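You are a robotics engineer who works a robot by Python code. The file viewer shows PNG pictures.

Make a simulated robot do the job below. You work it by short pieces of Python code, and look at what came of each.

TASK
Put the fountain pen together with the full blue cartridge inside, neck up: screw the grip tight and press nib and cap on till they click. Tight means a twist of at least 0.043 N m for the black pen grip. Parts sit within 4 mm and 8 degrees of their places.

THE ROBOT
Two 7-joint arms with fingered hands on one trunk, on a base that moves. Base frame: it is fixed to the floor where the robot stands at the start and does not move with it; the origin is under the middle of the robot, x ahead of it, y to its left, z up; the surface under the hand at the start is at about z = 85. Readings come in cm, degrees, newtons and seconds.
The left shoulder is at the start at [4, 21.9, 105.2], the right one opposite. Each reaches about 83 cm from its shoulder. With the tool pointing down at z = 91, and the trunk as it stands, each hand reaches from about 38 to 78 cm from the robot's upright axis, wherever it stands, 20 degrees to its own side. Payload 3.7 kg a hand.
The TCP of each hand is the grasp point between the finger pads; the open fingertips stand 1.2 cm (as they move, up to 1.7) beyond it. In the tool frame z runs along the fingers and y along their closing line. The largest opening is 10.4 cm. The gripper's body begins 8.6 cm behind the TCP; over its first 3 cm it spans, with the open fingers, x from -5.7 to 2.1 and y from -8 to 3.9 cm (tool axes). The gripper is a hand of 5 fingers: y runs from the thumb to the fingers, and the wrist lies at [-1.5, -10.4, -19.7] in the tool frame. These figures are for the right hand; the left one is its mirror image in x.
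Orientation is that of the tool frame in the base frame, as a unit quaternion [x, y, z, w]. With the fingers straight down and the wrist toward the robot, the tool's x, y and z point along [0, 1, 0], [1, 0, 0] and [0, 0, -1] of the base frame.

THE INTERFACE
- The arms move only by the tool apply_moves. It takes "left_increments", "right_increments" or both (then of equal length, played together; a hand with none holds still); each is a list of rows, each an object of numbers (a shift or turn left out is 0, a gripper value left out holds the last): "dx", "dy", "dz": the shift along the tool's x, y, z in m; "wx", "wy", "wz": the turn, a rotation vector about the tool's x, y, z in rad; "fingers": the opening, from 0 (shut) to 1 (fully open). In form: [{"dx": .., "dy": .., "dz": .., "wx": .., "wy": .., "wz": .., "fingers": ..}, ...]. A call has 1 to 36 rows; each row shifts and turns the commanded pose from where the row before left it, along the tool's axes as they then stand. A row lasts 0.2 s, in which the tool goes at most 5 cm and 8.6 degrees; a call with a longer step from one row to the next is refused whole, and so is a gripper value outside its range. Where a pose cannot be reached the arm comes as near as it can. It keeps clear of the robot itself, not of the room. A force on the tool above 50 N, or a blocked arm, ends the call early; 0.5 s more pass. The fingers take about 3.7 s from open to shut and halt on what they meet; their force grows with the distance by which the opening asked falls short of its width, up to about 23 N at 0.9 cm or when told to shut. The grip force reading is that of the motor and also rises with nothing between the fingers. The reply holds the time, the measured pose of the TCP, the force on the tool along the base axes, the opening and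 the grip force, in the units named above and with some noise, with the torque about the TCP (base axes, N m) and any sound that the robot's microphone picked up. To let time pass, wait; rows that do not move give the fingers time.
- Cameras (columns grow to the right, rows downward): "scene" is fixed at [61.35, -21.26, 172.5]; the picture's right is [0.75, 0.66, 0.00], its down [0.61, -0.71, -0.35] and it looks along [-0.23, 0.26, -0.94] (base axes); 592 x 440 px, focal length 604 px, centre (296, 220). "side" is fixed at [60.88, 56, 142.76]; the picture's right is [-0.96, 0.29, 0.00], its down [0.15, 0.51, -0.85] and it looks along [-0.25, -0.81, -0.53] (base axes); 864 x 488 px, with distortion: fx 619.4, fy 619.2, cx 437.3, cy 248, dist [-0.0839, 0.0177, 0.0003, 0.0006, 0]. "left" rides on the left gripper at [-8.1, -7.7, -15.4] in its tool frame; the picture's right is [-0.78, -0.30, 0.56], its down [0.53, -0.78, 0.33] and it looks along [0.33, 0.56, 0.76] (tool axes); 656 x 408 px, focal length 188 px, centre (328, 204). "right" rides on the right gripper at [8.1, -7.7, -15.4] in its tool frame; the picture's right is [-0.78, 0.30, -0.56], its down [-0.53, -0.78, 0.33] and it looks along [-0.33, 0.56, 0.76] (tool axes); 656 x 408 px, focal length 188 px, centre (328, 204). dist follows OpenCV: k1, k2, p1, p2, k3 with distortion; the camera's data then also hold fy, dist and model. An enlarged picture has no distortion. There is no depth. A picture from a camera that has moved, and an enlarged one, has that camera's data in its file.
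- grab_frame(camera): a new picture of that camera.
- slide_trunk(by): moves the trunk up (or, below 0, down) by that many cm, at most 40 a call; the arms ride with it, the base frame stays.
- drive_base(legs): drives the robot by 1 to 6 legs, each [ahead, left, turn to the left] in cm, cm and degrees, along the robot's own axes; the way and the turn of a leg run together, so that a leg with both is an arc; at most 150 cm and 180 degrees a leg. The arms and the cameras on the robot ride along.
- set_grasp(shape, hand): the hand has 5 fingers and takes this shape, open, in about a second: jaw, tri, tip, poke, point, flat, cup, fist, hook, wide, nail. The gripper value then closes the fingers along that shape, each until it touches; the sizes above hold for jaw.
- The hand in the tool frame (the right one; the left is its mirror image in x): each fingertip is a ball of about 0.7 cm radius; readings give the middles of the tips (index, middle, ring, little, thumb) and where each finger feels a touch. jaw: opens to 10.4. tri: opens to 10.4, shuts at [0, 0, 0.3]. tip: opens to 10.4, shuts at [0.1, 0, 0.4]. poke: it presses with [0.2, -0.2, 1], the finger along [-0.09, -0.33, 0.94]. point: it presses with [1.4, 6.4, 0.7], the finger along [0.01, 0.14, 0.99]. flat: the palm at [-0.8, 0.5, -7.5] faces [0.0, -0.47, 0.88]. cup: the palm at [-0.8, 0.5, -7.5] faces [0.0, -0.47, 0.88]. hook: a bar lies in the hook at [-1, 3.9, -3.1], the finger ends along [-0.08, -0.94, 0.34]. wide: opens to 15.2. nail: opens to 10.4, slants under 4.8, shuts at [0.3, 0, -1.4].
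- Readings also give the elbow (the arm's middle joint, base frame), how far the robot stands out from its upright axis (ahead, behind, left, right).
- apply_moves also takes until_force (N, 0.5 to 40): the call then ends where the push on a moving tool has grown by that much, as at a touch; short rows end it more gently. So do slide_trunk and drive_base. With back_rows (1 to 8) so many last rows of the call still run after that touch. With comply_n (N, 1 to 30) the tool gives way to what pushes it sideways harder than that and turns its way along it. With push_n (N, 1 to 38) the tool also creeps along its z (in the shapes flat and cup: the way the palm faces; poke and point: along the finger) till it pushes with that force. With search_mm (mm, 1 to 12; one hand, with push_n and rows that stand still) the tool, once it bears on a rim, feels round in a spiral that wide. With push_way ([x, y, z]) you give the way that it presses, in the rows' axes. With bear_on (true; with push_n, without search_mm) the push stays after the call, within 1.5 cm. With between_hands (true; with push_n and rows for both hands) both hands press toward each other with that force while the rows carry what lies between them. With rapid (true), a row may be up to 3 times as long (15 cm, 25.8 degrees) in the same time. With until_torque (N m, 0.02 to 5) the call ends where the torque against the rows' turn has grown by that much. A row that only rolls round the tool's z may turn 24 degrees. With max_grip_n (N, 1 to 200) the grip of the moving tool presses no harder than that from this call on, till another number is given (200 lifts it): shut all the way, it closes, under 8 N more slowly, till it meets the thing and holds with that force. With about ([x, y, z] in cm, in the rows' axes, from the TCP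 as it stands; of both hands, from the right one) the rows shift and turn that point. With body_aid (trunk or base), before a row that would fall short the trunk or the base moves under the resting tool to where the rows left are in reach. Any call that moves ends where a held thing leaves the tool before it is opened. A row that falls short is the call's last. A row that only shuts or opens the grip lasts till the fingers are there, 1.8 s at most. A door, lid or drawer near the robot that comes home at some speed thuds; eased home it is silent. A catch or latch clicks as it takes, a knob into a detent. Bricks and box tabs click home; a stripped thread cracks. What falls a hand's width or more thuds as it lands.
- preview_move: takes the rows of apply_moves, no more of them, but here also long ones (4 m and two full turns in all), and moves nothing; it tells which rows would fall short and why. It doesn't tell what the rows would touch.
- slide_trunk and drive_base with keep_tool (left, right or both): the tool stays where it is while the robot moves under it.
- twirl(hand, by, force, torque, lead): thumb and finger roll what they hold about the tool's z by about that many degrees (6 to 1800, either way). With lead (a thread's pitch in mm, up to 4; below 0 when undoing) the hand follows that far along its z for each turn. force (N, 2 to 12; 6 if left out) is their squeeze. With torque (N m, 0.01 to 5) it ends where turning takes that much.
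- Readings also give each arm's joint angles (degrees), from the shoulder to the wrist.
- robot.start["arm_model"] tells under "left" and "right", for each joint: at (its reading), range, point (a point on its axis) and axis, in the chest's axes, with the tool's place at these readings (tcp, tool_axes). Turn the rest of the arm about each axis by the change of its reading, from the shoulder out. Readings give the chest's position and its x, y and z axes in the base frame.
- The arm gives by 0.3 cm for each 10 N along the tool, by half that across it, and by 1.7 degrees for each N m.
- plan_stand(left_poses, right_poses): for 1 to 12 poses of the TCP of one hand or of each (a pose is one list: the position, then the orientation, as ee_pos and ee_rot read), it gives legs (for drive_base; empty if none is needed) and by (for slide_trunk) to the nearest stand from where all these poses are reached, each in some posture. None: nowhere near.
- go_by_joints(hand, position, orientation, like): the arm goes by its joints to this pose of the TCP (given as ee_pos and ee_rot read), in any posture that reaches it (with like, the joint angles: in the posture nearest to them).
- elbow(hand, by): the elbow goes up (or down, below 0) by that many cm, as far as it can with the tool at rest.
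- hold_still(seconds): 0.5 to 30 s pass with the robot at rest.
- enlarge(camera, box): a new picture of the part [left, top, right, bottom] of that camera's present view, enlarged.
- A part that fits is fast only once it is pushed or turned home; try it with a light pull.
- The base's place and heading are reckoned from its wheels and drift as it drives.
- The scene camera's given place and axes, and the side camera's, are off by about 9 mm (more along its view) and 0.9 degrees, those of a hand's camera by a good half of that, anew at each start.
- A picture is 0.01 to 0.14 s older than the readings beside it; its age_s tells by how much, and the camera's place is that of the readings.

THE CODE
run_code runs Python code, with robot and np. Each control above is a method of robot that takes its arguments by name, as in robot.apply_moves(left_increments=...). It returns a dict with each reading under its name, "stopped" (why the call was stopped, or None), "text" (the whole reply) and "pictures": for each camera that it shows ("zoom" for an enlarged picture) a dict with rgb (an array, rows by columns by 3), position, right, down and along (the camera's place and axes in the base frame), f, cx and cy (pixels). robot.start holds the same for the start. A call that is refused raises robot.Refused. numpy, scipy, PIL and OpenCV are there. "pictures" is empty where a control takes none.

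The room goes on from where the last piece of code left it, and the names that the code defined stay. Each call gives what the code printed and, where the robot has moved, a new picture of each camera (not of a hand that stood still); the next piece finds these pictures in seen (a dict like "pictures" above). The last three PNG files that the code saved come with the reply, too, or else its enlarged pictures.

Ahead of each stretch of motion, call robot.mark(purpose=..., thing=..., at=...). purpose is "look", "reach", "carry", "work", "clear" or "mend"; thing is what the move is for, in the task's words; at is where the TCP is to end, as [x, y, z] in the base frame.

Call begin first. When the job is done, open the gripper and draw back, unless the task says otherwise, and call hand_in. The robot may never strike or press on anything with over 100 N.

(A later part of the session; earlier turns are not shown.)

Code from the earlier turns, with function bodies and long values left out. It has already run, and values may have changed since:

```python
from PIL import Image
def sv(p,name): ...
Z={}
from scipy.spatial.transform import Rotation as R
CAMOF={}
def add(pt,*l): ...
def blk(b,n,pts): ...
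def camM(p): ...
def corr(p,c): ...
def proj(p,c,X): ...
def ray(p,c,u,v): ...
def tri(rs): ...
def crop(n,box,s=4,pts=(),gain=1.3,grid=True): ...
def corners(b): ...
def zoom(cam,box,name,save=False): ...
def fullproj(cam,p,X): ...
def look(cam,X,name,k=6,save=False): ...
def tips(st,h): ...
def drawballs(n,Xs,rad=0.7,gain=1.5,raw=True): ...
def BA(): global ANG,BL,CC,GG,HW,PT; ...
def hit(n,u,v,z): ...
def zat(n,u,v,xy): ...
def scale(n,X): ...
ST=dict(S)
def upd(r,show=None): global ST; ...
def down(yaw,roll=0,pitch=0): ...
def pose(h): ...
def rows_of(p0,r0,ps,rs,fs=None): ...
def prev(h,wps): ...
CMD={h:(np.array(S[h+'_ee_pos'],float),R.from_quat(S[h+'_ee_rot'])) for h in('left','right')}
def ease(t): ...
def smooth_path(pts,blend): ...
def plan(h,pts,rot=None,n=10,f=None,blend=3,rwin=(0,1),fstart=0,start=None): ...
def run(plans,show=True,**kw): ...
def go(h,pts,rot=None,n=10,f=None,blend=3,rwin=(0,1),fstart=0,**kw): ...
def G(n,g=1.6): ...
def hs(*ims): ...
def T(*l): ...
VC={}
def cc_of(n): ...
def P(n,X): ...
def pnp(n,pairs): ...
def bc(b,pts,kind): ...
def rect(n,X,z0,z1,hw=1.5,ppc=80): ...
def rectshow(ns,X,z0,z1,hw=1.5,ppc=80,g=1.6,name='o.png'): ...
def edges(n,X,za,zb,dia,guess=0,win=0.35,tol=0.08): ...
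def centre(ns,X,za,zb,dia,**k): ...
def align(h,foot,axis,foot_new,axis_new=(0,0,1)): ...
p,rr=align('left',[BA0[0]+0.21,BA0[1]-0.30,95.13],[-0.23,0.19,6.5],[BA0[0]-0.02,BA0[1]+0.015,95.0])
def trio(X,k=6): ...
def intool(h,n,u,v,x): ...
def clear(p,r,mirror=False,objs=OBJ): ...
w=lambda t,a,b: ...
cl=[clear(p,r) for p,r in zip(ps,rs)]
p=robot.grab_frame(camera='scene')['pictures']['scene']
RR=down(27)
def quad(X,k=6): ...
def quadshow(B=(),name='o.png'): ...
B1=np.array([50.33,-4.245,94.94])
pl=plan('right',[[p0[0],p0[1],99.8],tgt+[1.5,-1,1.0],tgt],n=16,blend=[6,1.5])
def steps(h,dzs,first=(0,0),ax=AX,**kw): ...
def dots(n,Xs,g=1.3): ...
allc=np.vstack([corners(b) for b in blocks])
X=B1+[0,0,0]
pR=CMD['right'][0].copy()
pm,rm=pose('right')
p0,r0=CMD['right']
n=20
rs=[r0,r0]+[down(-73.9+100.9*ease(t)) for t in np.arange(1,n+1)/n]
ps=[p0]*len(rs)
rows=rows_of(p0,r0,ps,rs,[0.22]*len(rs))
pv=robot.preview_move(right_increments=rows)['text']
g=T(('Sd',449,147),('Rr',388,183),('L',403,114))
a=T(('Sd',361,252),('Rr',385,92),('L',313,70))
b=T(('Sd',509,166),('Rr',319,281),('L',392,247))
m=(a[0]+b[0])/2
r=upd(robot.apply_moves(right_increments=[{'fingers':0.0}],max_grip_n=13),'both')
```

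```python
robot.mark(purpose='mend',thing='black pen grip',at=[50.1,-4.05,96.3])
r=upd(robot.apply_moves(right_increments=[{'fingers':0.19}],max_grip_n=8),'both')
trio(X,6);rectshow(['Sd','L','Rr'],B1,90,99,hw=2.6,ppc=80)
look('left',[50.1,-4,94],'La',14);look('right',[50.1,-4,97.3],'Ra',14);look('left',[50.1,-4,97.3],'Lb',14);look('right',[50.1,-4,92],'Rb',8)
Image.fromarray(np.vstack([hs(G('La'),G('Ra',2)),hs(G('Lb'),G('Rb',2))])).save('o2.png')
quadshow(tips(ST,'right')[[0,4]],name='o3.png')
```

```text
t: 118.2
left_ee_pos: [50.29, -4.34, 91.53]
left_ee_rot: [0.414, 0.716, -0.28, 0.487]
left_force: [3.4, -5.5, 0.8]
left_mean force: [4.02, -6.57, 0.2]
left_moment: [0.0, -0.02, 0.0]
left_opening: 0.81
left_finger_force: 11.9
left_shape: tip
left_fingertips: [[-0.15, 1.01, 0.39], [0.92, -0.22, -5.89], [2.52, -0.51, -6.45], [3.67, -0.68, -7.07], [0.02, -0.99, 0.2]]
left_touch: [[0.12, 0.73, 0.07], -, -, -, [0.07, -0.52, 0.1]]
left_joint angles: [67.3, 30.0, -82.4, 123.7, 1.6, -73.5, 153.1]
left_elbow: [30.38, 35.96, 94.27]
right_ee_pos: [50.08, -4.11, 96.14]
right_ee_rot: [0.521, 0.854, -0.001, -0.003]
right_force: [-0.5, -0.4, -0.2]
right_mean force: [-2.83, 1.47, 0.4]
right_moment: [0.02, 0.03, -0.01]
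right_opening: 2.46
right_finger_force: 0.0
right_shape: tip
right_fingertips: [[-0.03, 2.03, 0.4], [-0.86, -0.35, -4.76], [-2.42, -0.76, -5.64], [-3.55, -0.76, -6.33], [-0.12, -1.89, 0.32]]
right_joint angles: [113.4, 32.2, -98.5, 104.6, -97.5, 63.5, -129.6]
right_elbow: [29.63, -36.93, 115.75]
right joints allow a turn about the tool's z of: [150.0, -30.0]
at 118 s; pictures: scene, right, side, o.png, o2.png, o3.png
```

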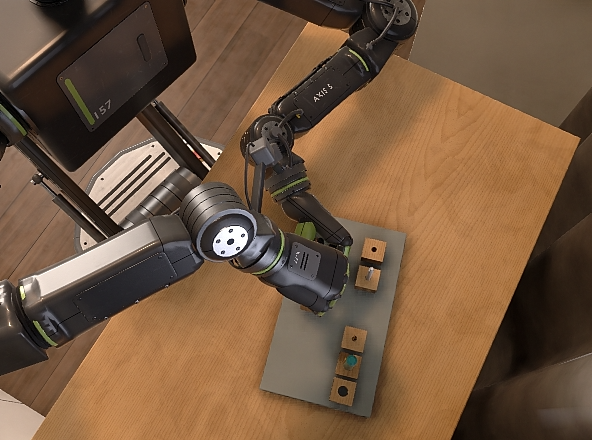

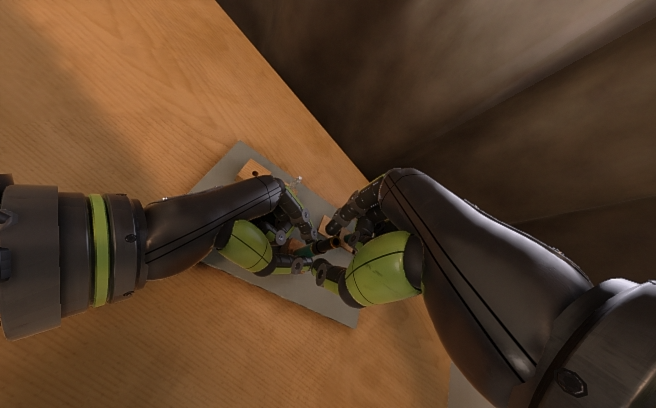

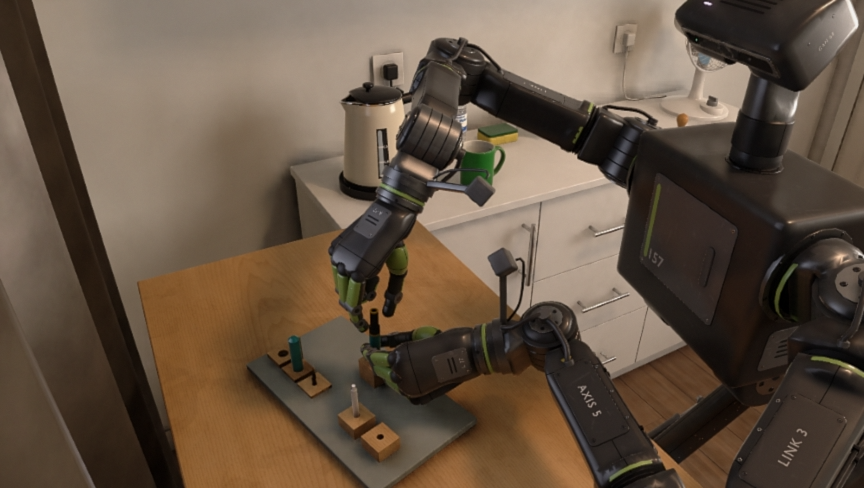

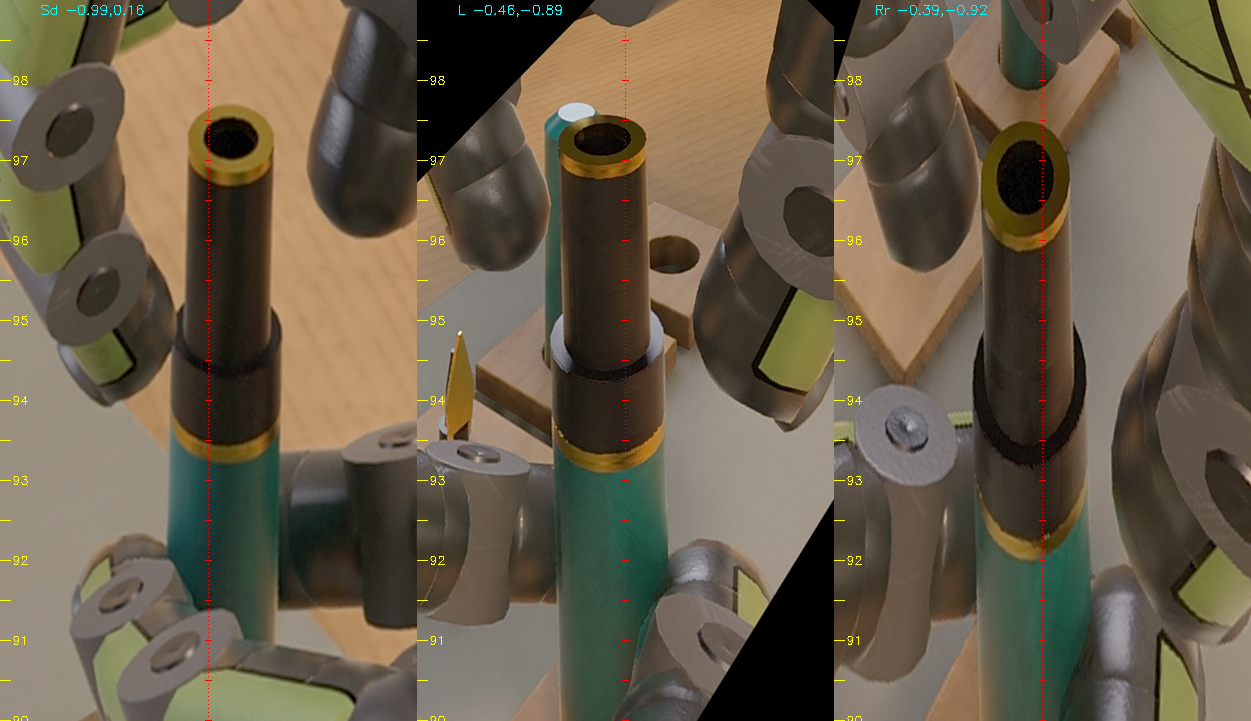

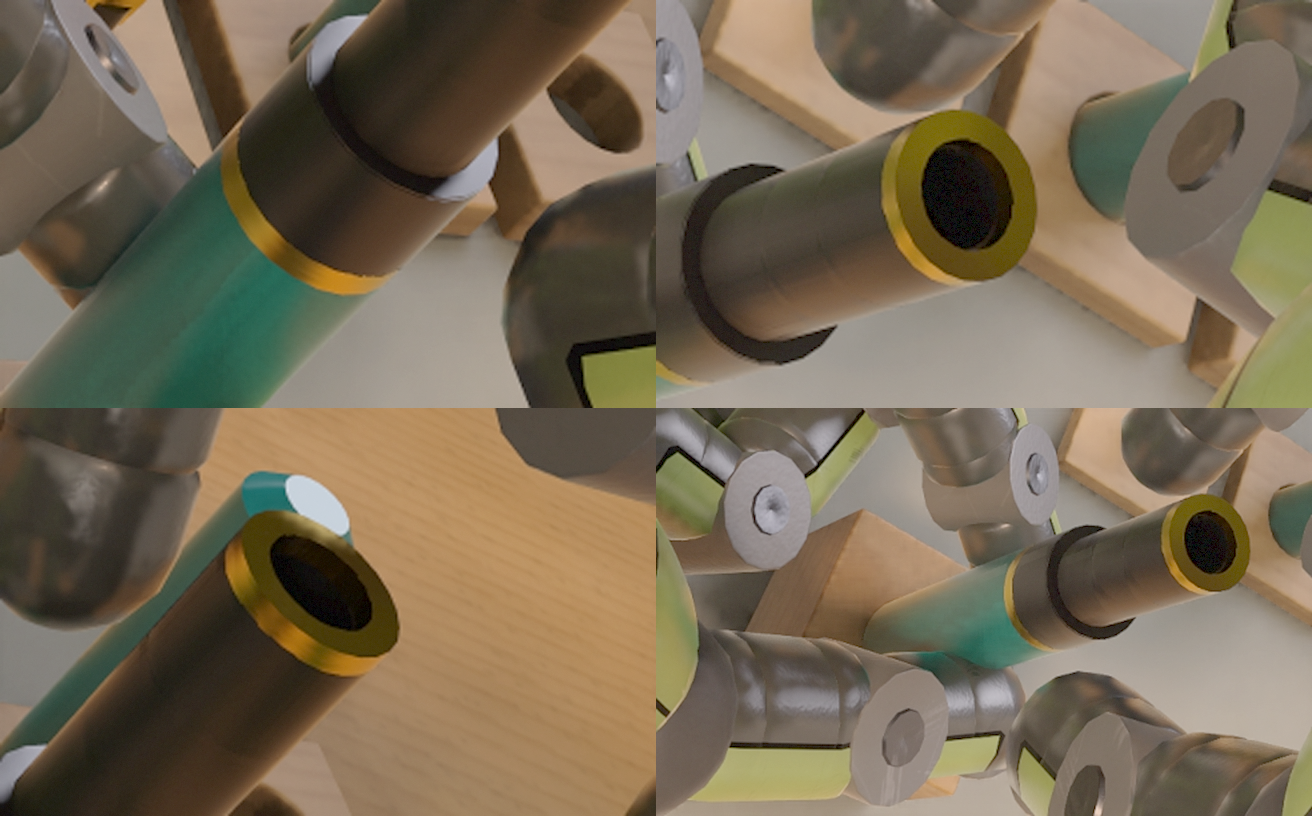

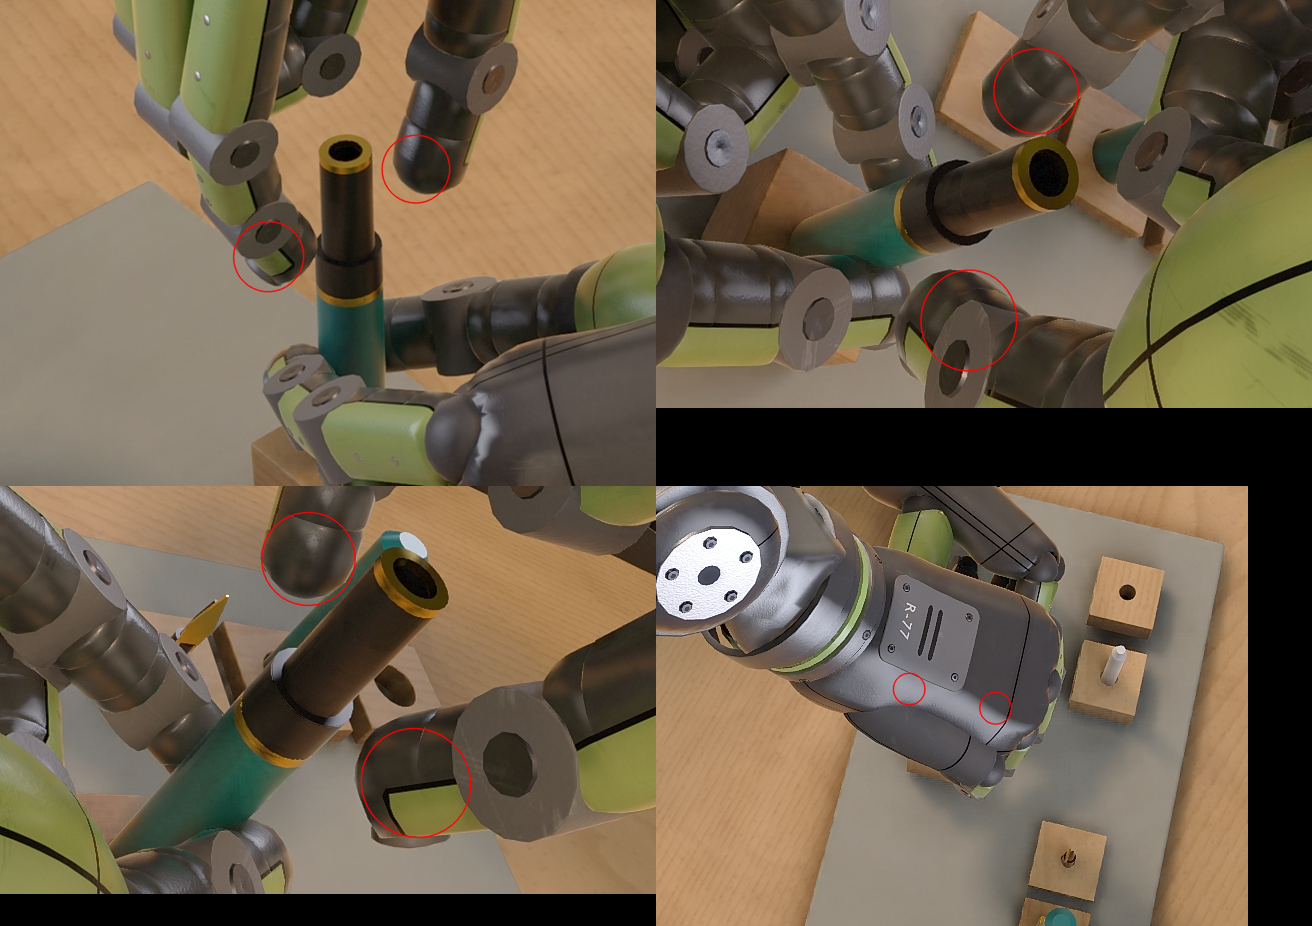

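```python
def relmid(gp,ip,tp):
    VC.pop('L',None);VC.pop('Rr',None)
    N=('Sd','L','Rr');f=lambda q:T(*[(n,*uv) for n,uv in zip(N,q) if uv])
    g=f(gp);pnp('L',[(g[0],*gp[1])]);pnp('Rr',[(g[0],*gp[2])]);g=f(gp)
    a,b=f(ip),f(tp);m=(a[0]+b[0])/2;print('ref',g,'\nindex',a,'\nthumb',b,'\nmid',m)
    VC.pop('L',None);VC.pop('Rr',None)
    return g[0],m
g,m=relmid([(445,150),(417,89),(393,171)],[(379,251),(305,69),(368,96)],[(527,160),(411,283),(293,323)])
print(RR.inv().apply(g+[0.02,-0.045,-1.5]-m))
```

```text
L pnp [ 0.009  0.053 -0.002  0.037 -0.006 -0.007] [0. 0.]
Rr pnp [ 0.068 -0.054  0.007 -0.043 -0.052  0.012] [ 0.1 -0.1]
ref (array([50.086, -3.865, 97.505]), [0.038, 0.013, 0.026]) 
index (array([51.678, -3.122, 95.859]), [0.018, 0.018, 0.002]) 
thumb (array([48.203, -4.836, 96.127]), [0.065, 0.041, 0.068]) 
mid [49.94  -3.979 95.993]
[-0.014  0.179 -0.012]
at 118 s; pictures: none, as the robot has not moved
```

```python
robot.mark(purpose='work',thing='black pen grip',at=[50.15,-4.05,96.3])
r=go('right',CMD['right'][0]+RR.apply([0,0.12,0]),n=2,f=0.15,show=False)
r=upd(robot.apply_moves(right_increments=[{'fingers':0.0}],max_grip_n=8))
def sample(n=5):
    M=[[ST['right_moment'],ST['left_moment']]];F=[]
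    for i in range(n):
        r=upd(robot.hold_still(seconds=0.5));M.append([r['right_moment'],r['left_moment']]);F.append([r['right_mean force'],r['left_mean force']])
    M=np.array(M);print('Mz right',M[:,0,2],M[:,0,2].mean().round(4),'\nMz left',M[:,1,2],M[:,1,2].mean().round(4),'\nF',np.mean(F,0).ravel())
    for h in('right','left'): print(h,ST[h+'_finger_force'],ST[h+'_opening'],[ST[h+'_fingertips'][i] for i in(0,4)],[ST[h+'_touch'][i] for i in(0,4)])
    return r
r=sample(3);print([k for k in r if 'mean' in k])
trio(X,6);rectshow(['Sd','L','Rr'],B1,90,99,hw=2.6,ppc=80)
look('left',[50.1,-4,94],'La0',14);look('right',[50.1,-4,97.3],'Ra0',14);Image.fromarray(hs(G('La0'),G('Ra0',2))).save('o2.png')
```

```text
right meas-cmd [-0.033 -0.011  0.22 ] [0.082 0.353 0.228]
Mz right [ 0.01 -0.01 -0.01  0.02] 0.0025 
Mz left [ 0.   -0.03 -0.03 -0.02] -0.02 
F [ 0.327 -0.197  0.013  2.023 -5.053  0.473]
right 7.5 0.48 [[0.07, 1.11, 0.41], [-0.08, -1.13, 0.35]] [[0.01, 0.66, 0.38], [-0.05, -0.57, 0.29]]
left 12.3 0.7 [[-0.24, 0.98, 0.38], [0.1, -1.1, 0.25]] [[-0.14, 0.55, 0.1], [-0.09, -0.62, 0.14]]
['left_mean force', 'right_mean force']
at 122 s; pictures: scene, right, side, o.png, o2.png
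```

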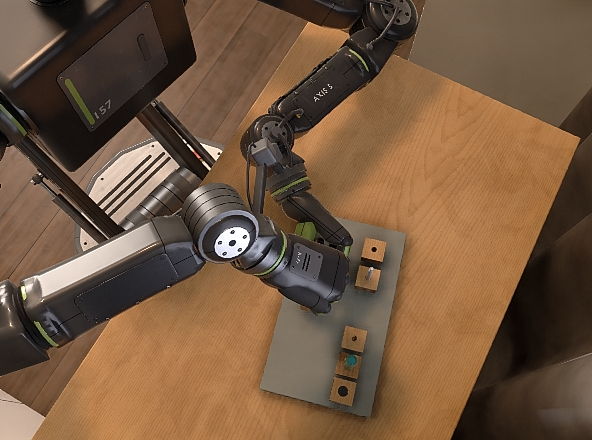

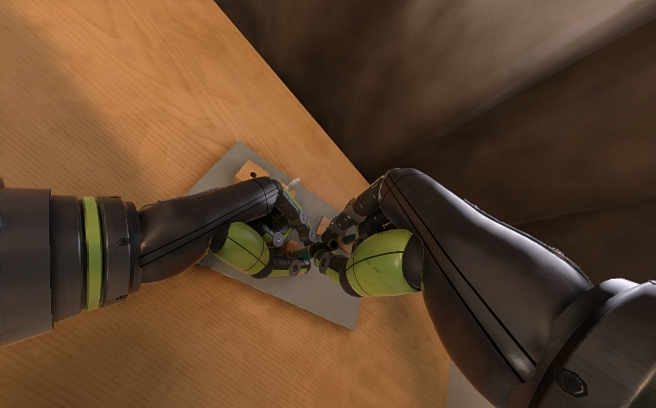

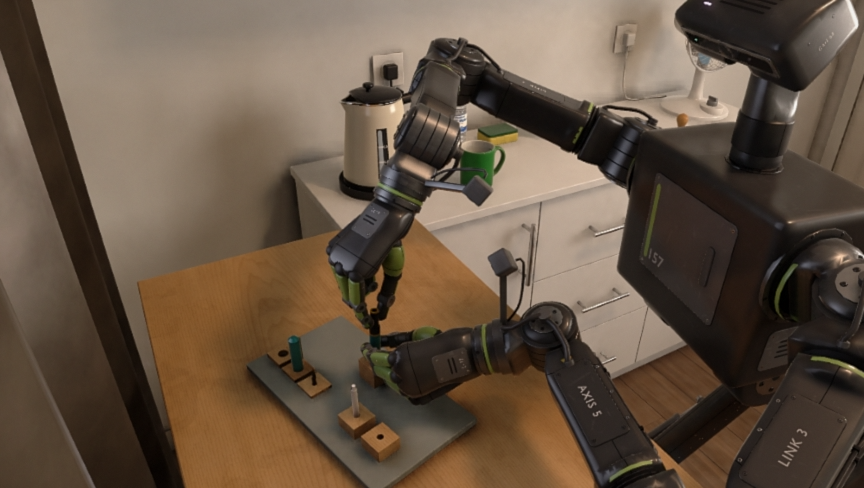

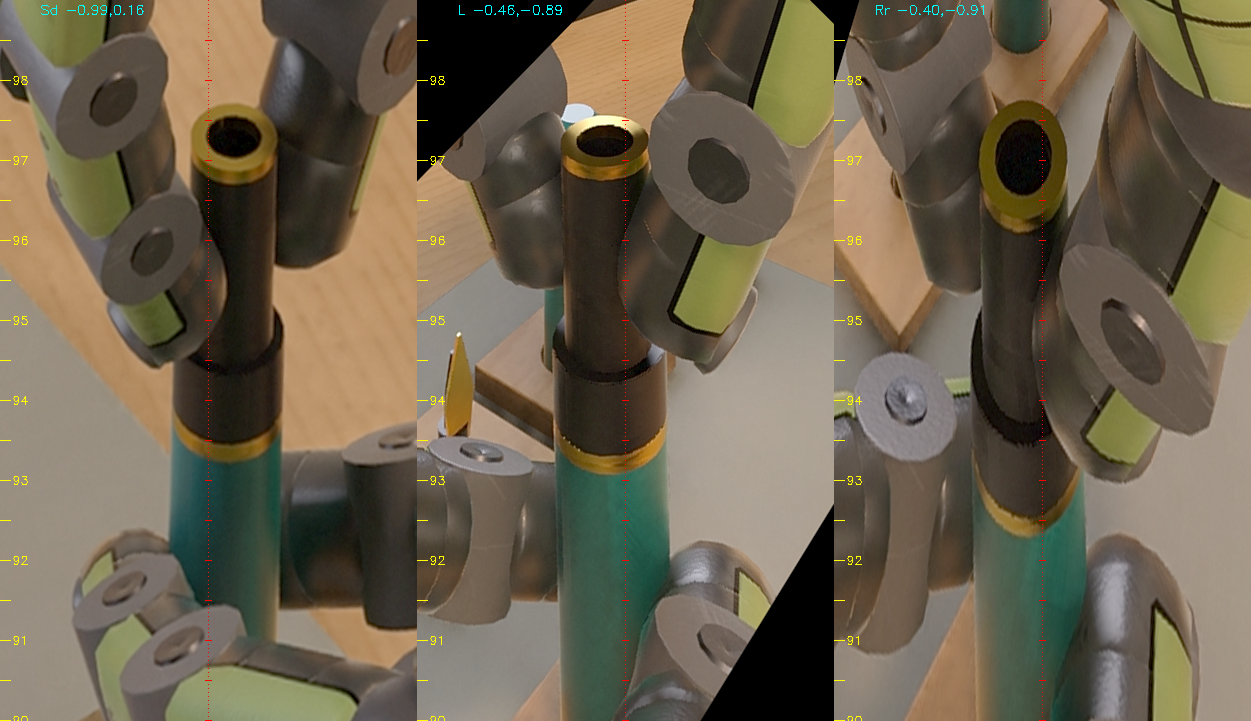

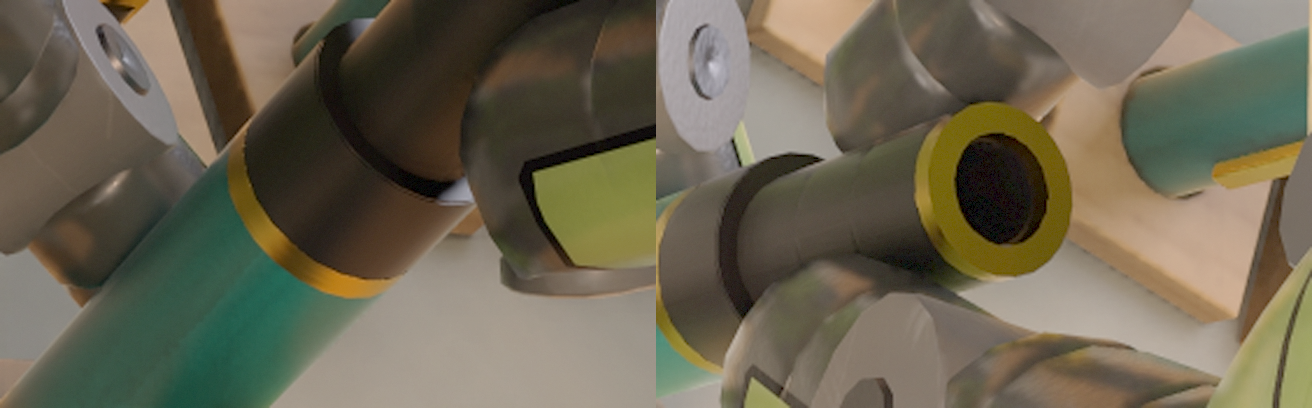

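```python
def twist(deg,step,tq):
    p0,r0=CMD['right'];n=int(round(deg/step));rs=[r0*R.from_euler('z',step*(i+1),degrees=True) for i in range(n)]
    r=upd(robot.apply_moves(right_increments=rows_of(p0,r0,[p0]*n,rs),until_torque=tq))
    a=(r0.inv()*pose('right')[1]).as_rotvec()[2];print('turned',np.degrees(a),r['stopped'],[l for l in r['text'].split('\n') if 'sound' in l or 'stop' in l])
    CMD['right']=(p0,r0*R.from_rotvec([0,0,a]) if r['stopped'] else rs[-1]);return r
r=twist(24,3,0.06)
r=sample(3)
trio(X,6);rectshow(['Sd','L','Rr'],B1,90,99,hw=2.6,ppc=80)
look('left',[50.1,-4,94],'La1',14);look('right',[50.1,-4,97.3],'Ra1',14);Image.fromarray(hs(G('La1'),G('Ra1',2))).save('o2.png')
```

```text
turned 23.759156405321868 None []
Mz right [0.03 0.05 0.06 0.1 ] 0.06 
Mz left [-0.04 -0.03 -0.04 -0.02] -0.0325 
F [ 0.317 -0.38   0.07   2.027 -4.763  0.21 ]
right 7.9 0.47 [[0.05, 1.04, 0.35], [-0.06, -1.07, 0.35]] [[-0.02, 0.47, 0.35], [-0.08, -0.54, 0.35]]
left 12.5 0.69 [[-0.24, 0.98, 0.38], [-0.09, -1.03, 0.3]] [[-0.08, 0.68, -0.02], [0.0, -0.5, 0.18]]
at 126 s; pictures: scene, right, side, o.png, o2.png
```

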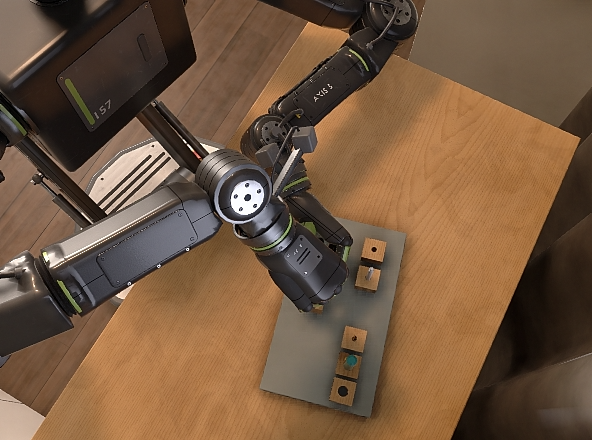

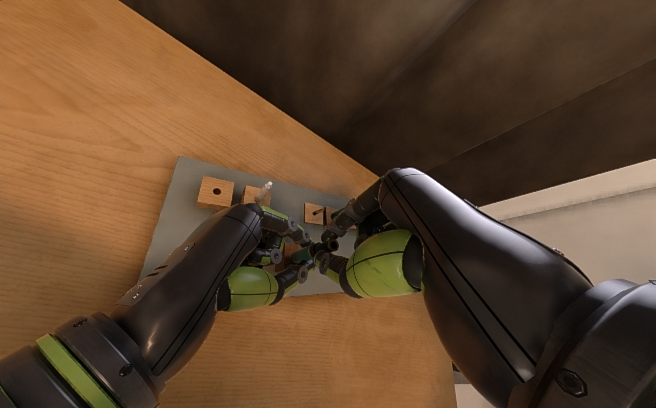

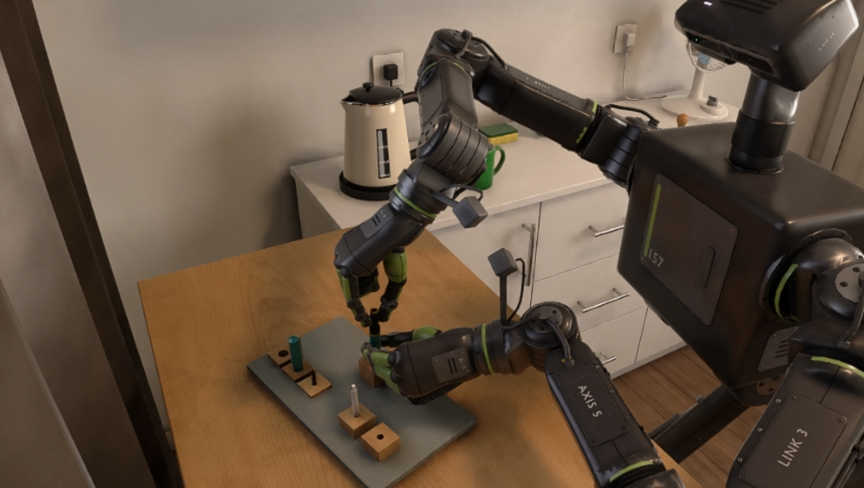

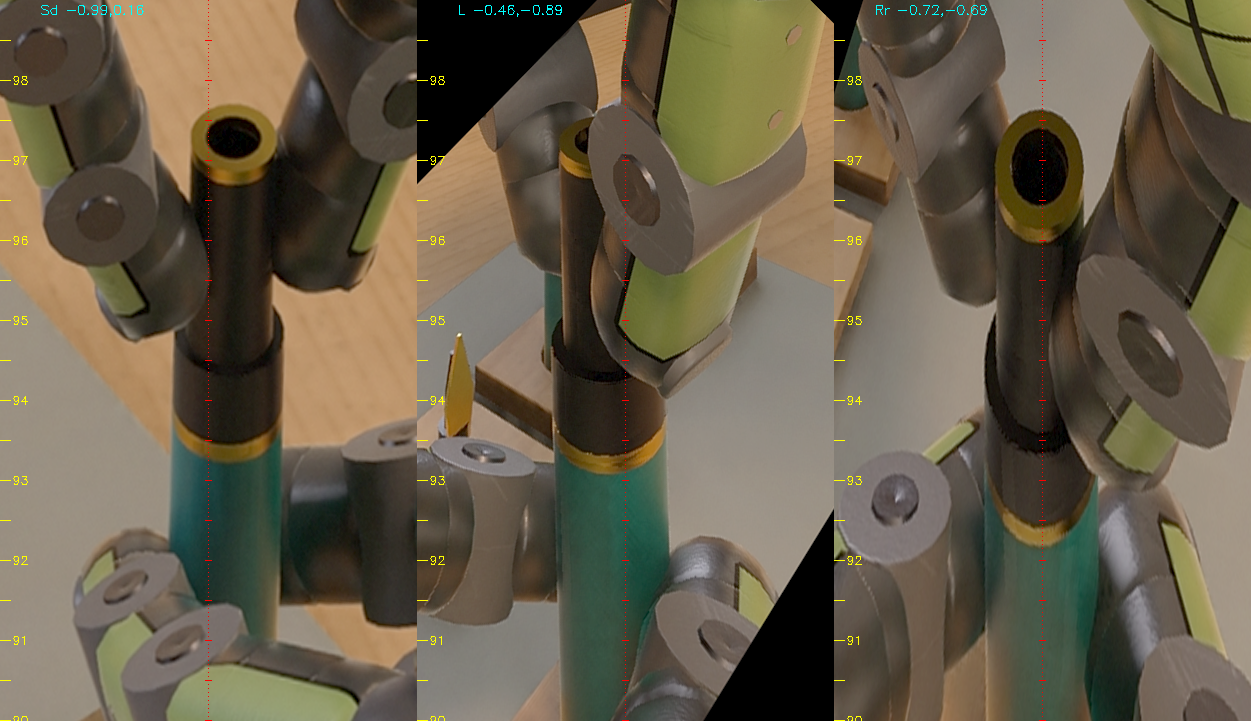

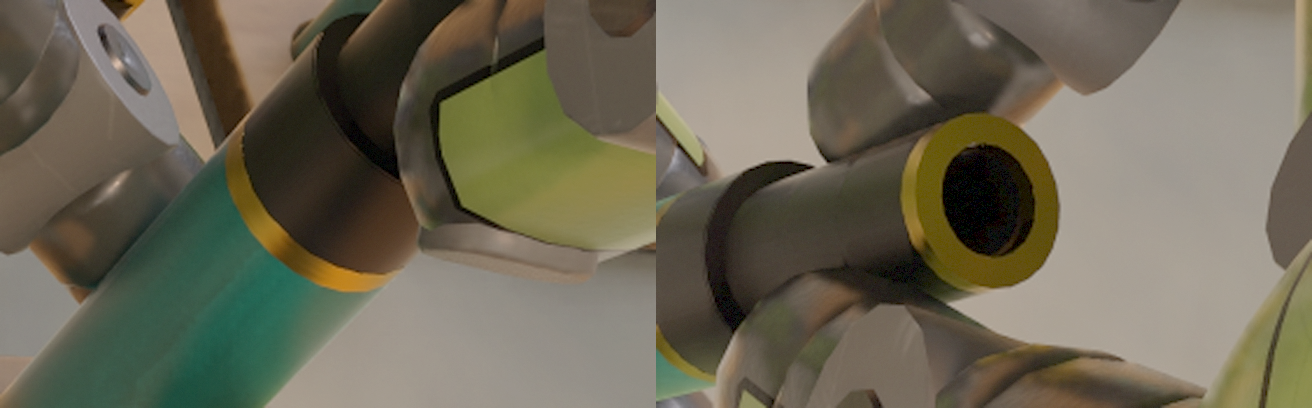

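```python
r=sample(5)
r=upd(robot.apply_moves(right_increments=[{'fingers':0.0}],max_grip_n=10.5))
print(r['right_finger_force'],r['right_fingertips'],r['right_touch'],r['right_moment'],r['left_moment'])
ft=np.array(r['right_fingertips'])
if abs(ft[0,0]-ft[4,0])<0.4 and ft[0,1]-ft[4,1]>1.7:
    r=twist(12,2,0.03)
    r=sample(7)
trio(X,6);rectshow(['Sd','L','Rr'],B1,90,99,hw=2.6,ppc=80)
look('left',[50.1,-4,94],'La2',14);look('right',[50.1,-4,97.3],'Ra2',14);Image.fromarray(hs(G('La2'),G('Ra2',2))).save('o2.png')
```

```text
Mz right [0.1  0.04 0.08 0.06 0.08 0.03] 0.065 
Mz left [-0.02 -0.04 -0.03 -0.08 -0.06 -0.06] -0.0483 
F [ 0.124 -0.64  -0.138  1.808 -4.69   0.076]
right 8.0 0.47 [[0.05, 1.04, 0.35], [-0.06, -1.07, 0.35]] [[-0.06, 0.59, 0.35], [-0.02, -0.6, 0.29]]
left 12.5 0.69 [[-0.24, 0.98, 0.38], [-0.09, -1.03, 0.3]] [[-0.15, 0.69, -0.03], [-0.02, -0.58, 0.11]]
9.8 [[0.13, 0.88, 0.41], [-0.77, -0.25, -5.94], [-2.49, -0.52, -6.51], [-3.69, -0.53, -6.98], [0.0, -1.07, 0.27]] [[0.02, 0.5, 0.44], None, None, None, [0.05, -0.64, 0.35]] [0.01, -0.02, 0.03] [-0.01, 0.01, -0.05]
turned 11.76008165019561 None []
Mz right [0.07 0.09 0.06 0.06 0.09 0.07 0.05 0.04] 0.0662 
Mz left [-0.07 -0.06 -0.07 -0.05 -0.03 -0.06 -0.04 -0.1 ] -0.06 
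F [ 0.433 -0.369  0.146  3.086 -5.043  0.38 ]
right 10.6 0.43 [[0.19, 0.95, 0.49], [-0.05, -1.05, 0.34]] [[0.18, 0.55, 0.46], [0.1, -0.6, 0.17]]
left 11.9 0.74 [[-0.06, 0.98, 0.4], [-0.14, -1.06, 0.27]] [[-0.02, 0.7, 0.02], [0.02, -0.49, 0.15]]
at 134 s; pictures: scene, right, side, o.png, o2.png
```

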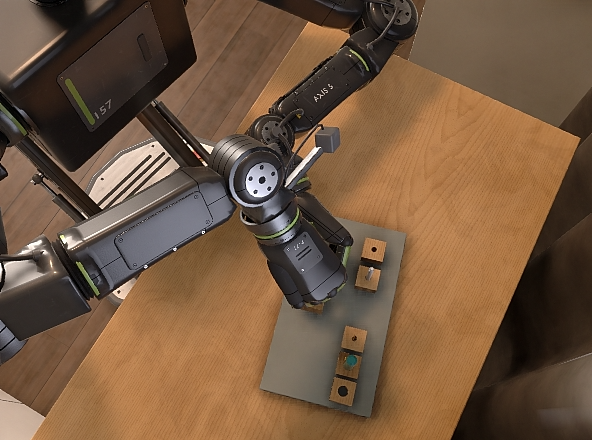

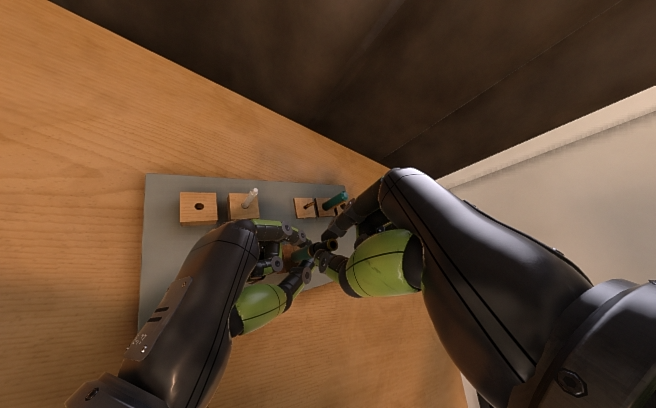

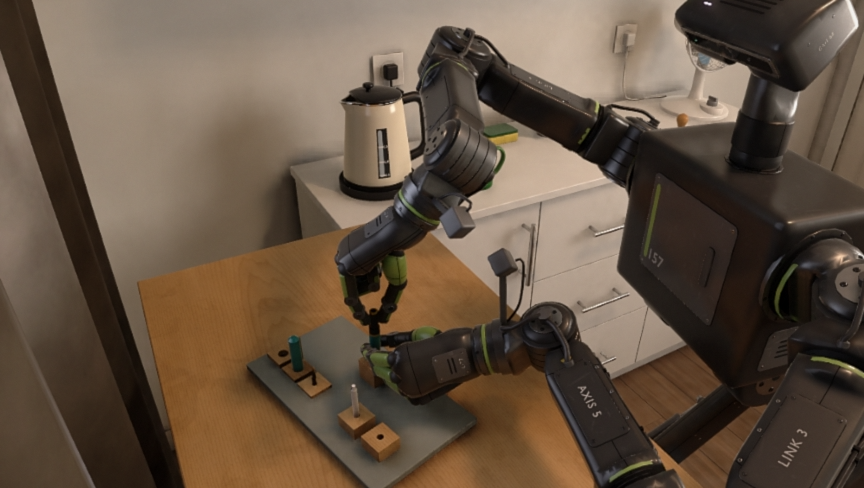

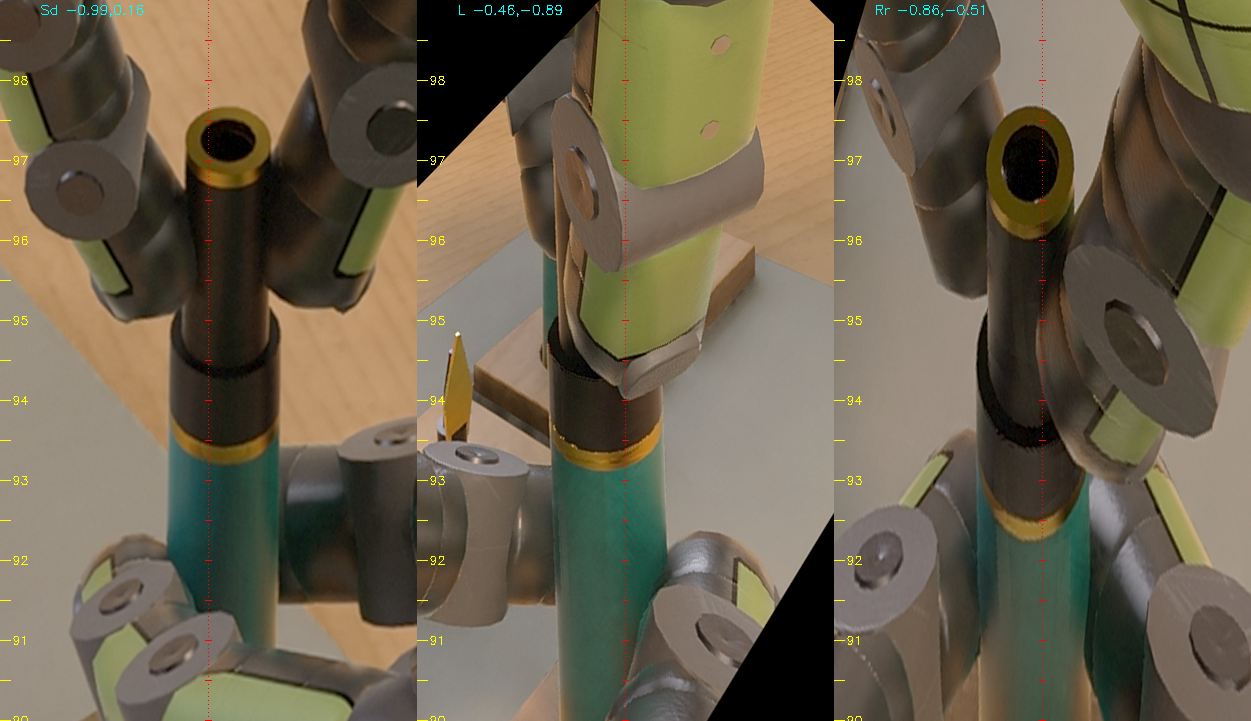

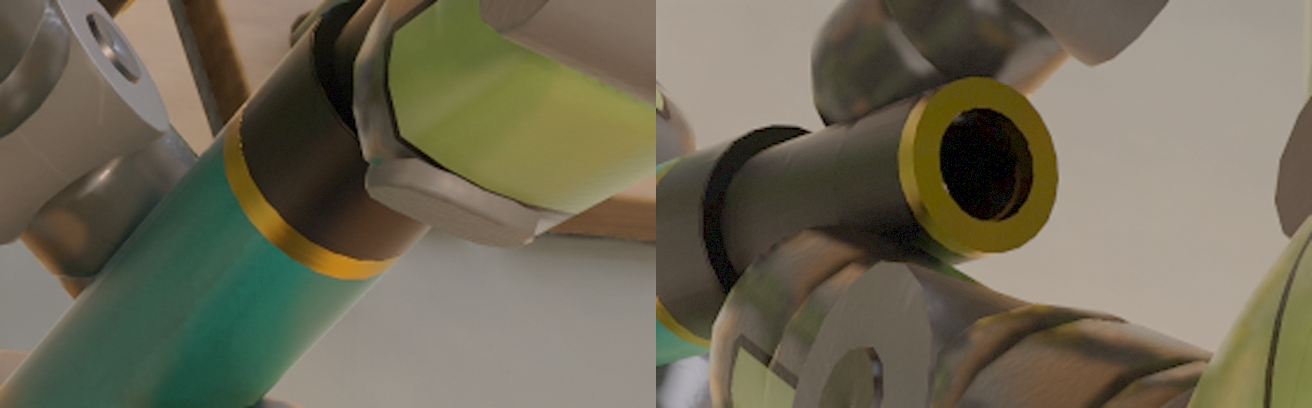

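```python
zoom('scene',[320,320,385,410],'c2b');zoom('side',[262,325,342,400],'s3b')
Image.fromarray(hs(dots('c2b',allc),dots('s3b',allc))).save('o2.png')
look('scene',PT['nib_top']-[0,0,1.3],'cn',14);look('side',PT['nib_top']-[0,0,1.3],'sn',14);look('left',PT['nib_top']-[0,0,1.3],'ln',14);look('right',PT['nib_top']-[0,0,1.3],'rn',14)
rectshow(['sn','ln','rn'],BL['nib'],86,90.5,hw=1,ppc=160)
HS=[]
for x,zl,yp in((0.87,-3.3,2.7),(2.5,-4.1,2.4),(3.75,-4.9,1.6)):
    for t in np.linspace(0,1,5): HS.append((x+0.15*t,-0.15+t*yp,zl+0.5*t,0.78))
    for z in np.linspace(zl+0.5,-9,6): HS.append((x+0.2,yp,z,1.0))
for x in (-0.9,1,3,4.5):
    for y,z in((2.7,-9.5),(0,-10),(-3,-10),(-5.5,-10),(-6.8,-11),(-2,-14),(-6,-16)): HS.append((x,y,z,1.2))
for t in np.linspace(0,1,8): HS.append((0,-1.6-3.3*t,0.3-9*t,0.8+1.1*t)); HS.append((-1.2*t,1.6+min(t*5,1.8),0.3-9*t,0.9))
HS=np.array(HS)
NB=BL['nib']+[0.06,-0.08,0]
O2={'pen':(np.array([50.08,-3.87,97.5]),0.55),'cap':(PT['cap_top']+[0.07,-0.08,-0.1],0.7),'Lindex':(np.array([51.3,-3.2,92.6]),1.2)}
for yaw,roll in((35,-8),(40,-10),(44,-10)):
    Rn=down(yaw,roll);pn=np.array([NB[0],NB[1],88.3])-Rn.apply([0,0,0.35])
    print(yaw,roll,{k:round(v,2) for k,v in clear(pn,Rn,True,O2).items()})
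    prev('right',[(CMD['right'][0]+[0,0,3.5],down(0)),(pn+[0,0,10],Rn),(pn,Rn),(pn+[0,0,12],Rn),([50.1,-3.9,98.5],Rn)])
```

```text
35 -8 {'pen': np.float64(1.41), 'cap': np.float64(0.75), 'Lindex': np.float64(2.05)}
every row is in reach
right fingertips at the last pose, as now bent (base frame): [[50.7, -3.2, 98.0], [49.9, -3.9, 104.4], [50.5, -5.4, 105.2], [51.2, -6.3, 105.9], [49.2, -4.5, 98.1]]
40 -10 {'pen': np.float64(1.47), 'cap': np.float64(0.94), 'Lindex': np.float64(2.14)}
every row is in reach
right fingertips at the last pose, as now bent (base frame): [[50.7, -3.2, 98.0], [49.7, -3.7, 104.3], [50.5, -5.1, 105.2], [51.2, -6.0, 105.9], [49.2, -4.6, 98.1]]
44 -10 {'pen': np.float64(1.84), 'cap': np.float64(0.97), 'Lindex': np.float64(2.37)}
every row is in reach
right fingertips at the last pose, as now bent (base frame): [[50.6, -3.1, 98.0], [49.7, -3.8, 104.3], [50.6, -5.1, 105.2], [51.4, -5.9, 105.9], [49.3, -4.6, 98.1]]
at 134 s; pictures: scene, side, o2.png, o.png
```

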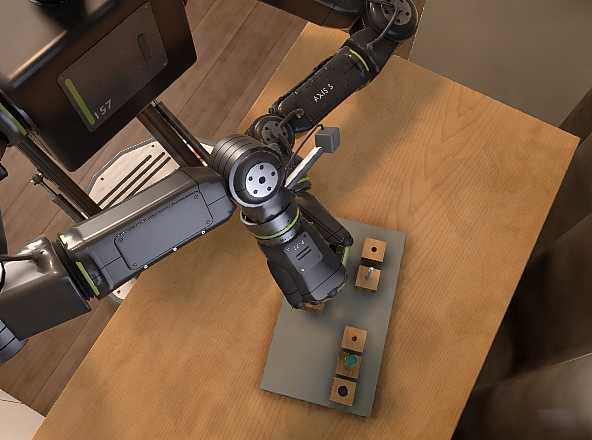

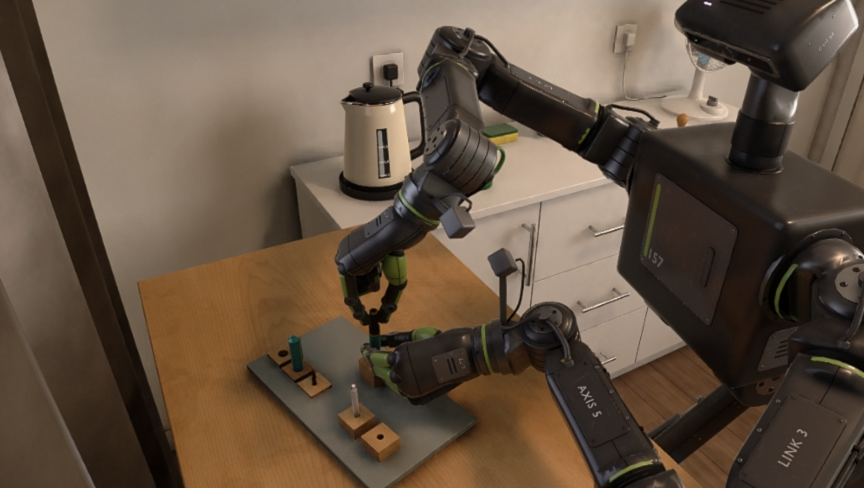

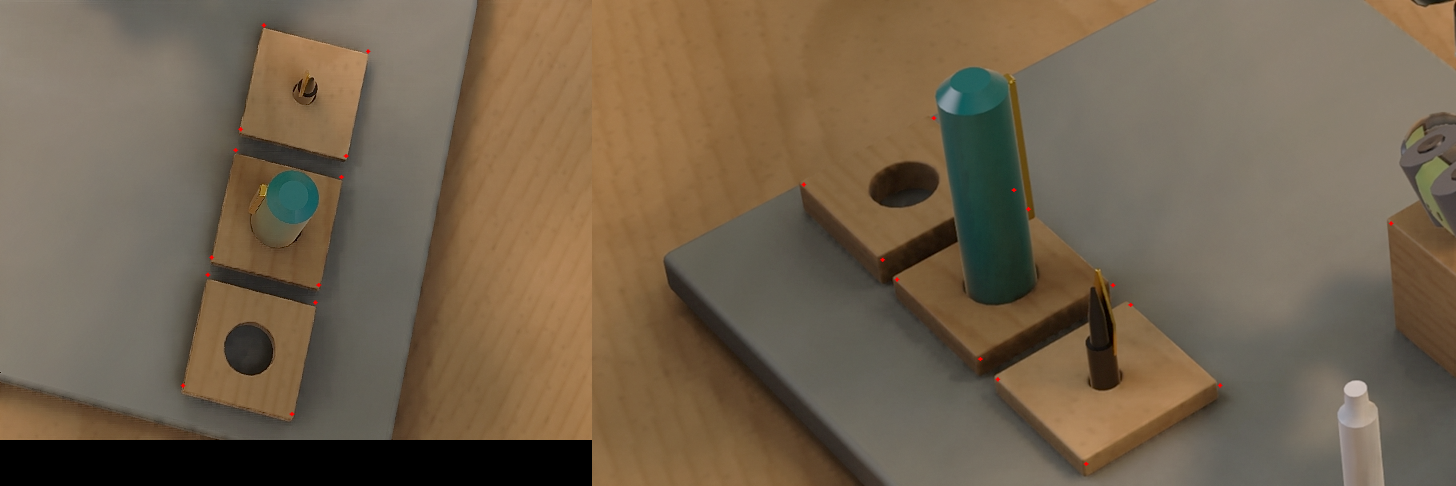

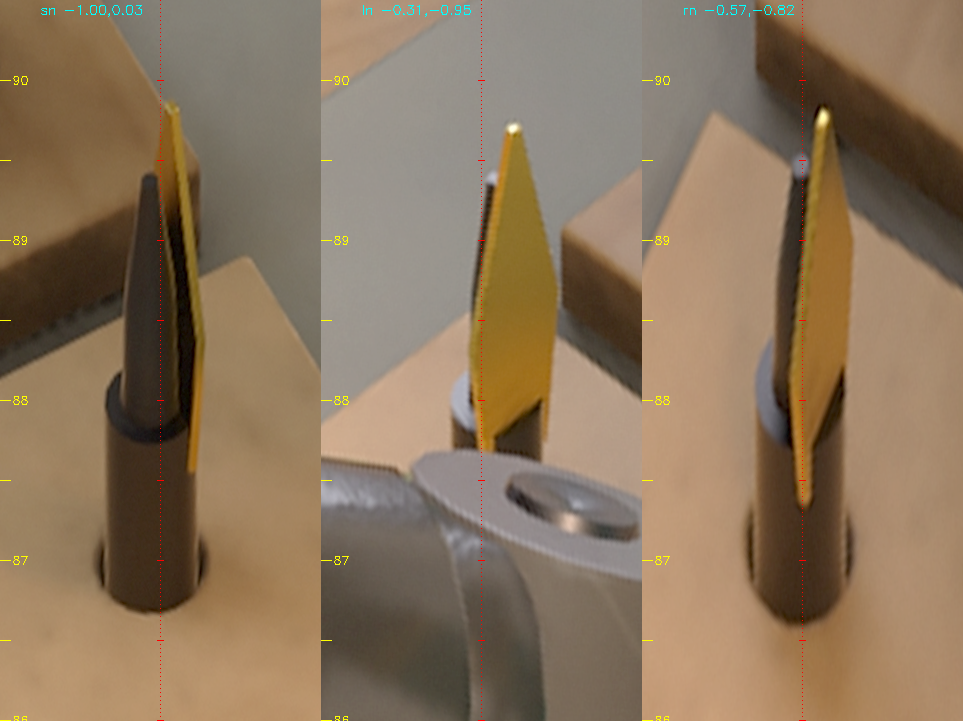

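```python
RN=down(37,-9);NB=BL['nib']+[0.055,-0.07,0]
pn=np.array([NB[0],NB[1],88.3])-RN.apply([0,0,0.35])+[0.18,-0.05,-0.25]
hov=pn+[0,0,2.9]
p0=CMD['right'][0].copy()
robot.mark(purpose='clear',thing='black pen grip',at=[float(p0[0]),float(p0[1]),99.5])
r=upd(robot.apply_moves(right_increments=[{'fingers':0.17}],left_increments=[{'fingers':0.0}],max_grip_n=8))
print(r['right_opening'],r['right_touch'],r['left_force'],r['left_finger_force'])
robot.mark(purpose='reach',thing='nib',at=[float(v) for v in pn])
pl=plan('right',[p0+[0,0,3.9],[hov[0],hov[1],100.0],hov],RN,n=22,f=0.14,fstart=8,blend=[1.8,2.5],rwin=(0.05,0.62))
p,rr=CMD['right'];cl=[]
for q in pl[0]:
    p=p+rr.apply([q['dx'],q['dy'],q['dz']])*100;rr=rr*R.from_rotvec([q['wx'],q['wy'],q['wz']]);cl.append(list(clear(p+[-0.15,0,0.2],rr,True,O2).values()))
print(np.array(cl).T,max(np.degrees(np.linalg.norm([q['wx'],q['wy'],q['wz']])) for q in pl[0]))
pv=robot.preview_move(right_increments=pl[0])['text'];print(pv)
if pv.startswith('every') and np.min(cl[6:])>0.5:
    r=run({'right':pl});print(r['left_force'])
    X=np.array([NB[0],NB[1],89.8]);quad(X);quadshow(tips(ST,'right')[[0,4]])
```

```text
Traceback (most recent call last):
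  File "code51", line 8, in <module>
    print(r['right_opening'],r['right_touch'],r['left_force'],r['left_finger_force'])
                             ~^^^^^^^^^^^^^^^
KeyError: 'right_touch'
at 135 s; pictures: scene, right, side
```

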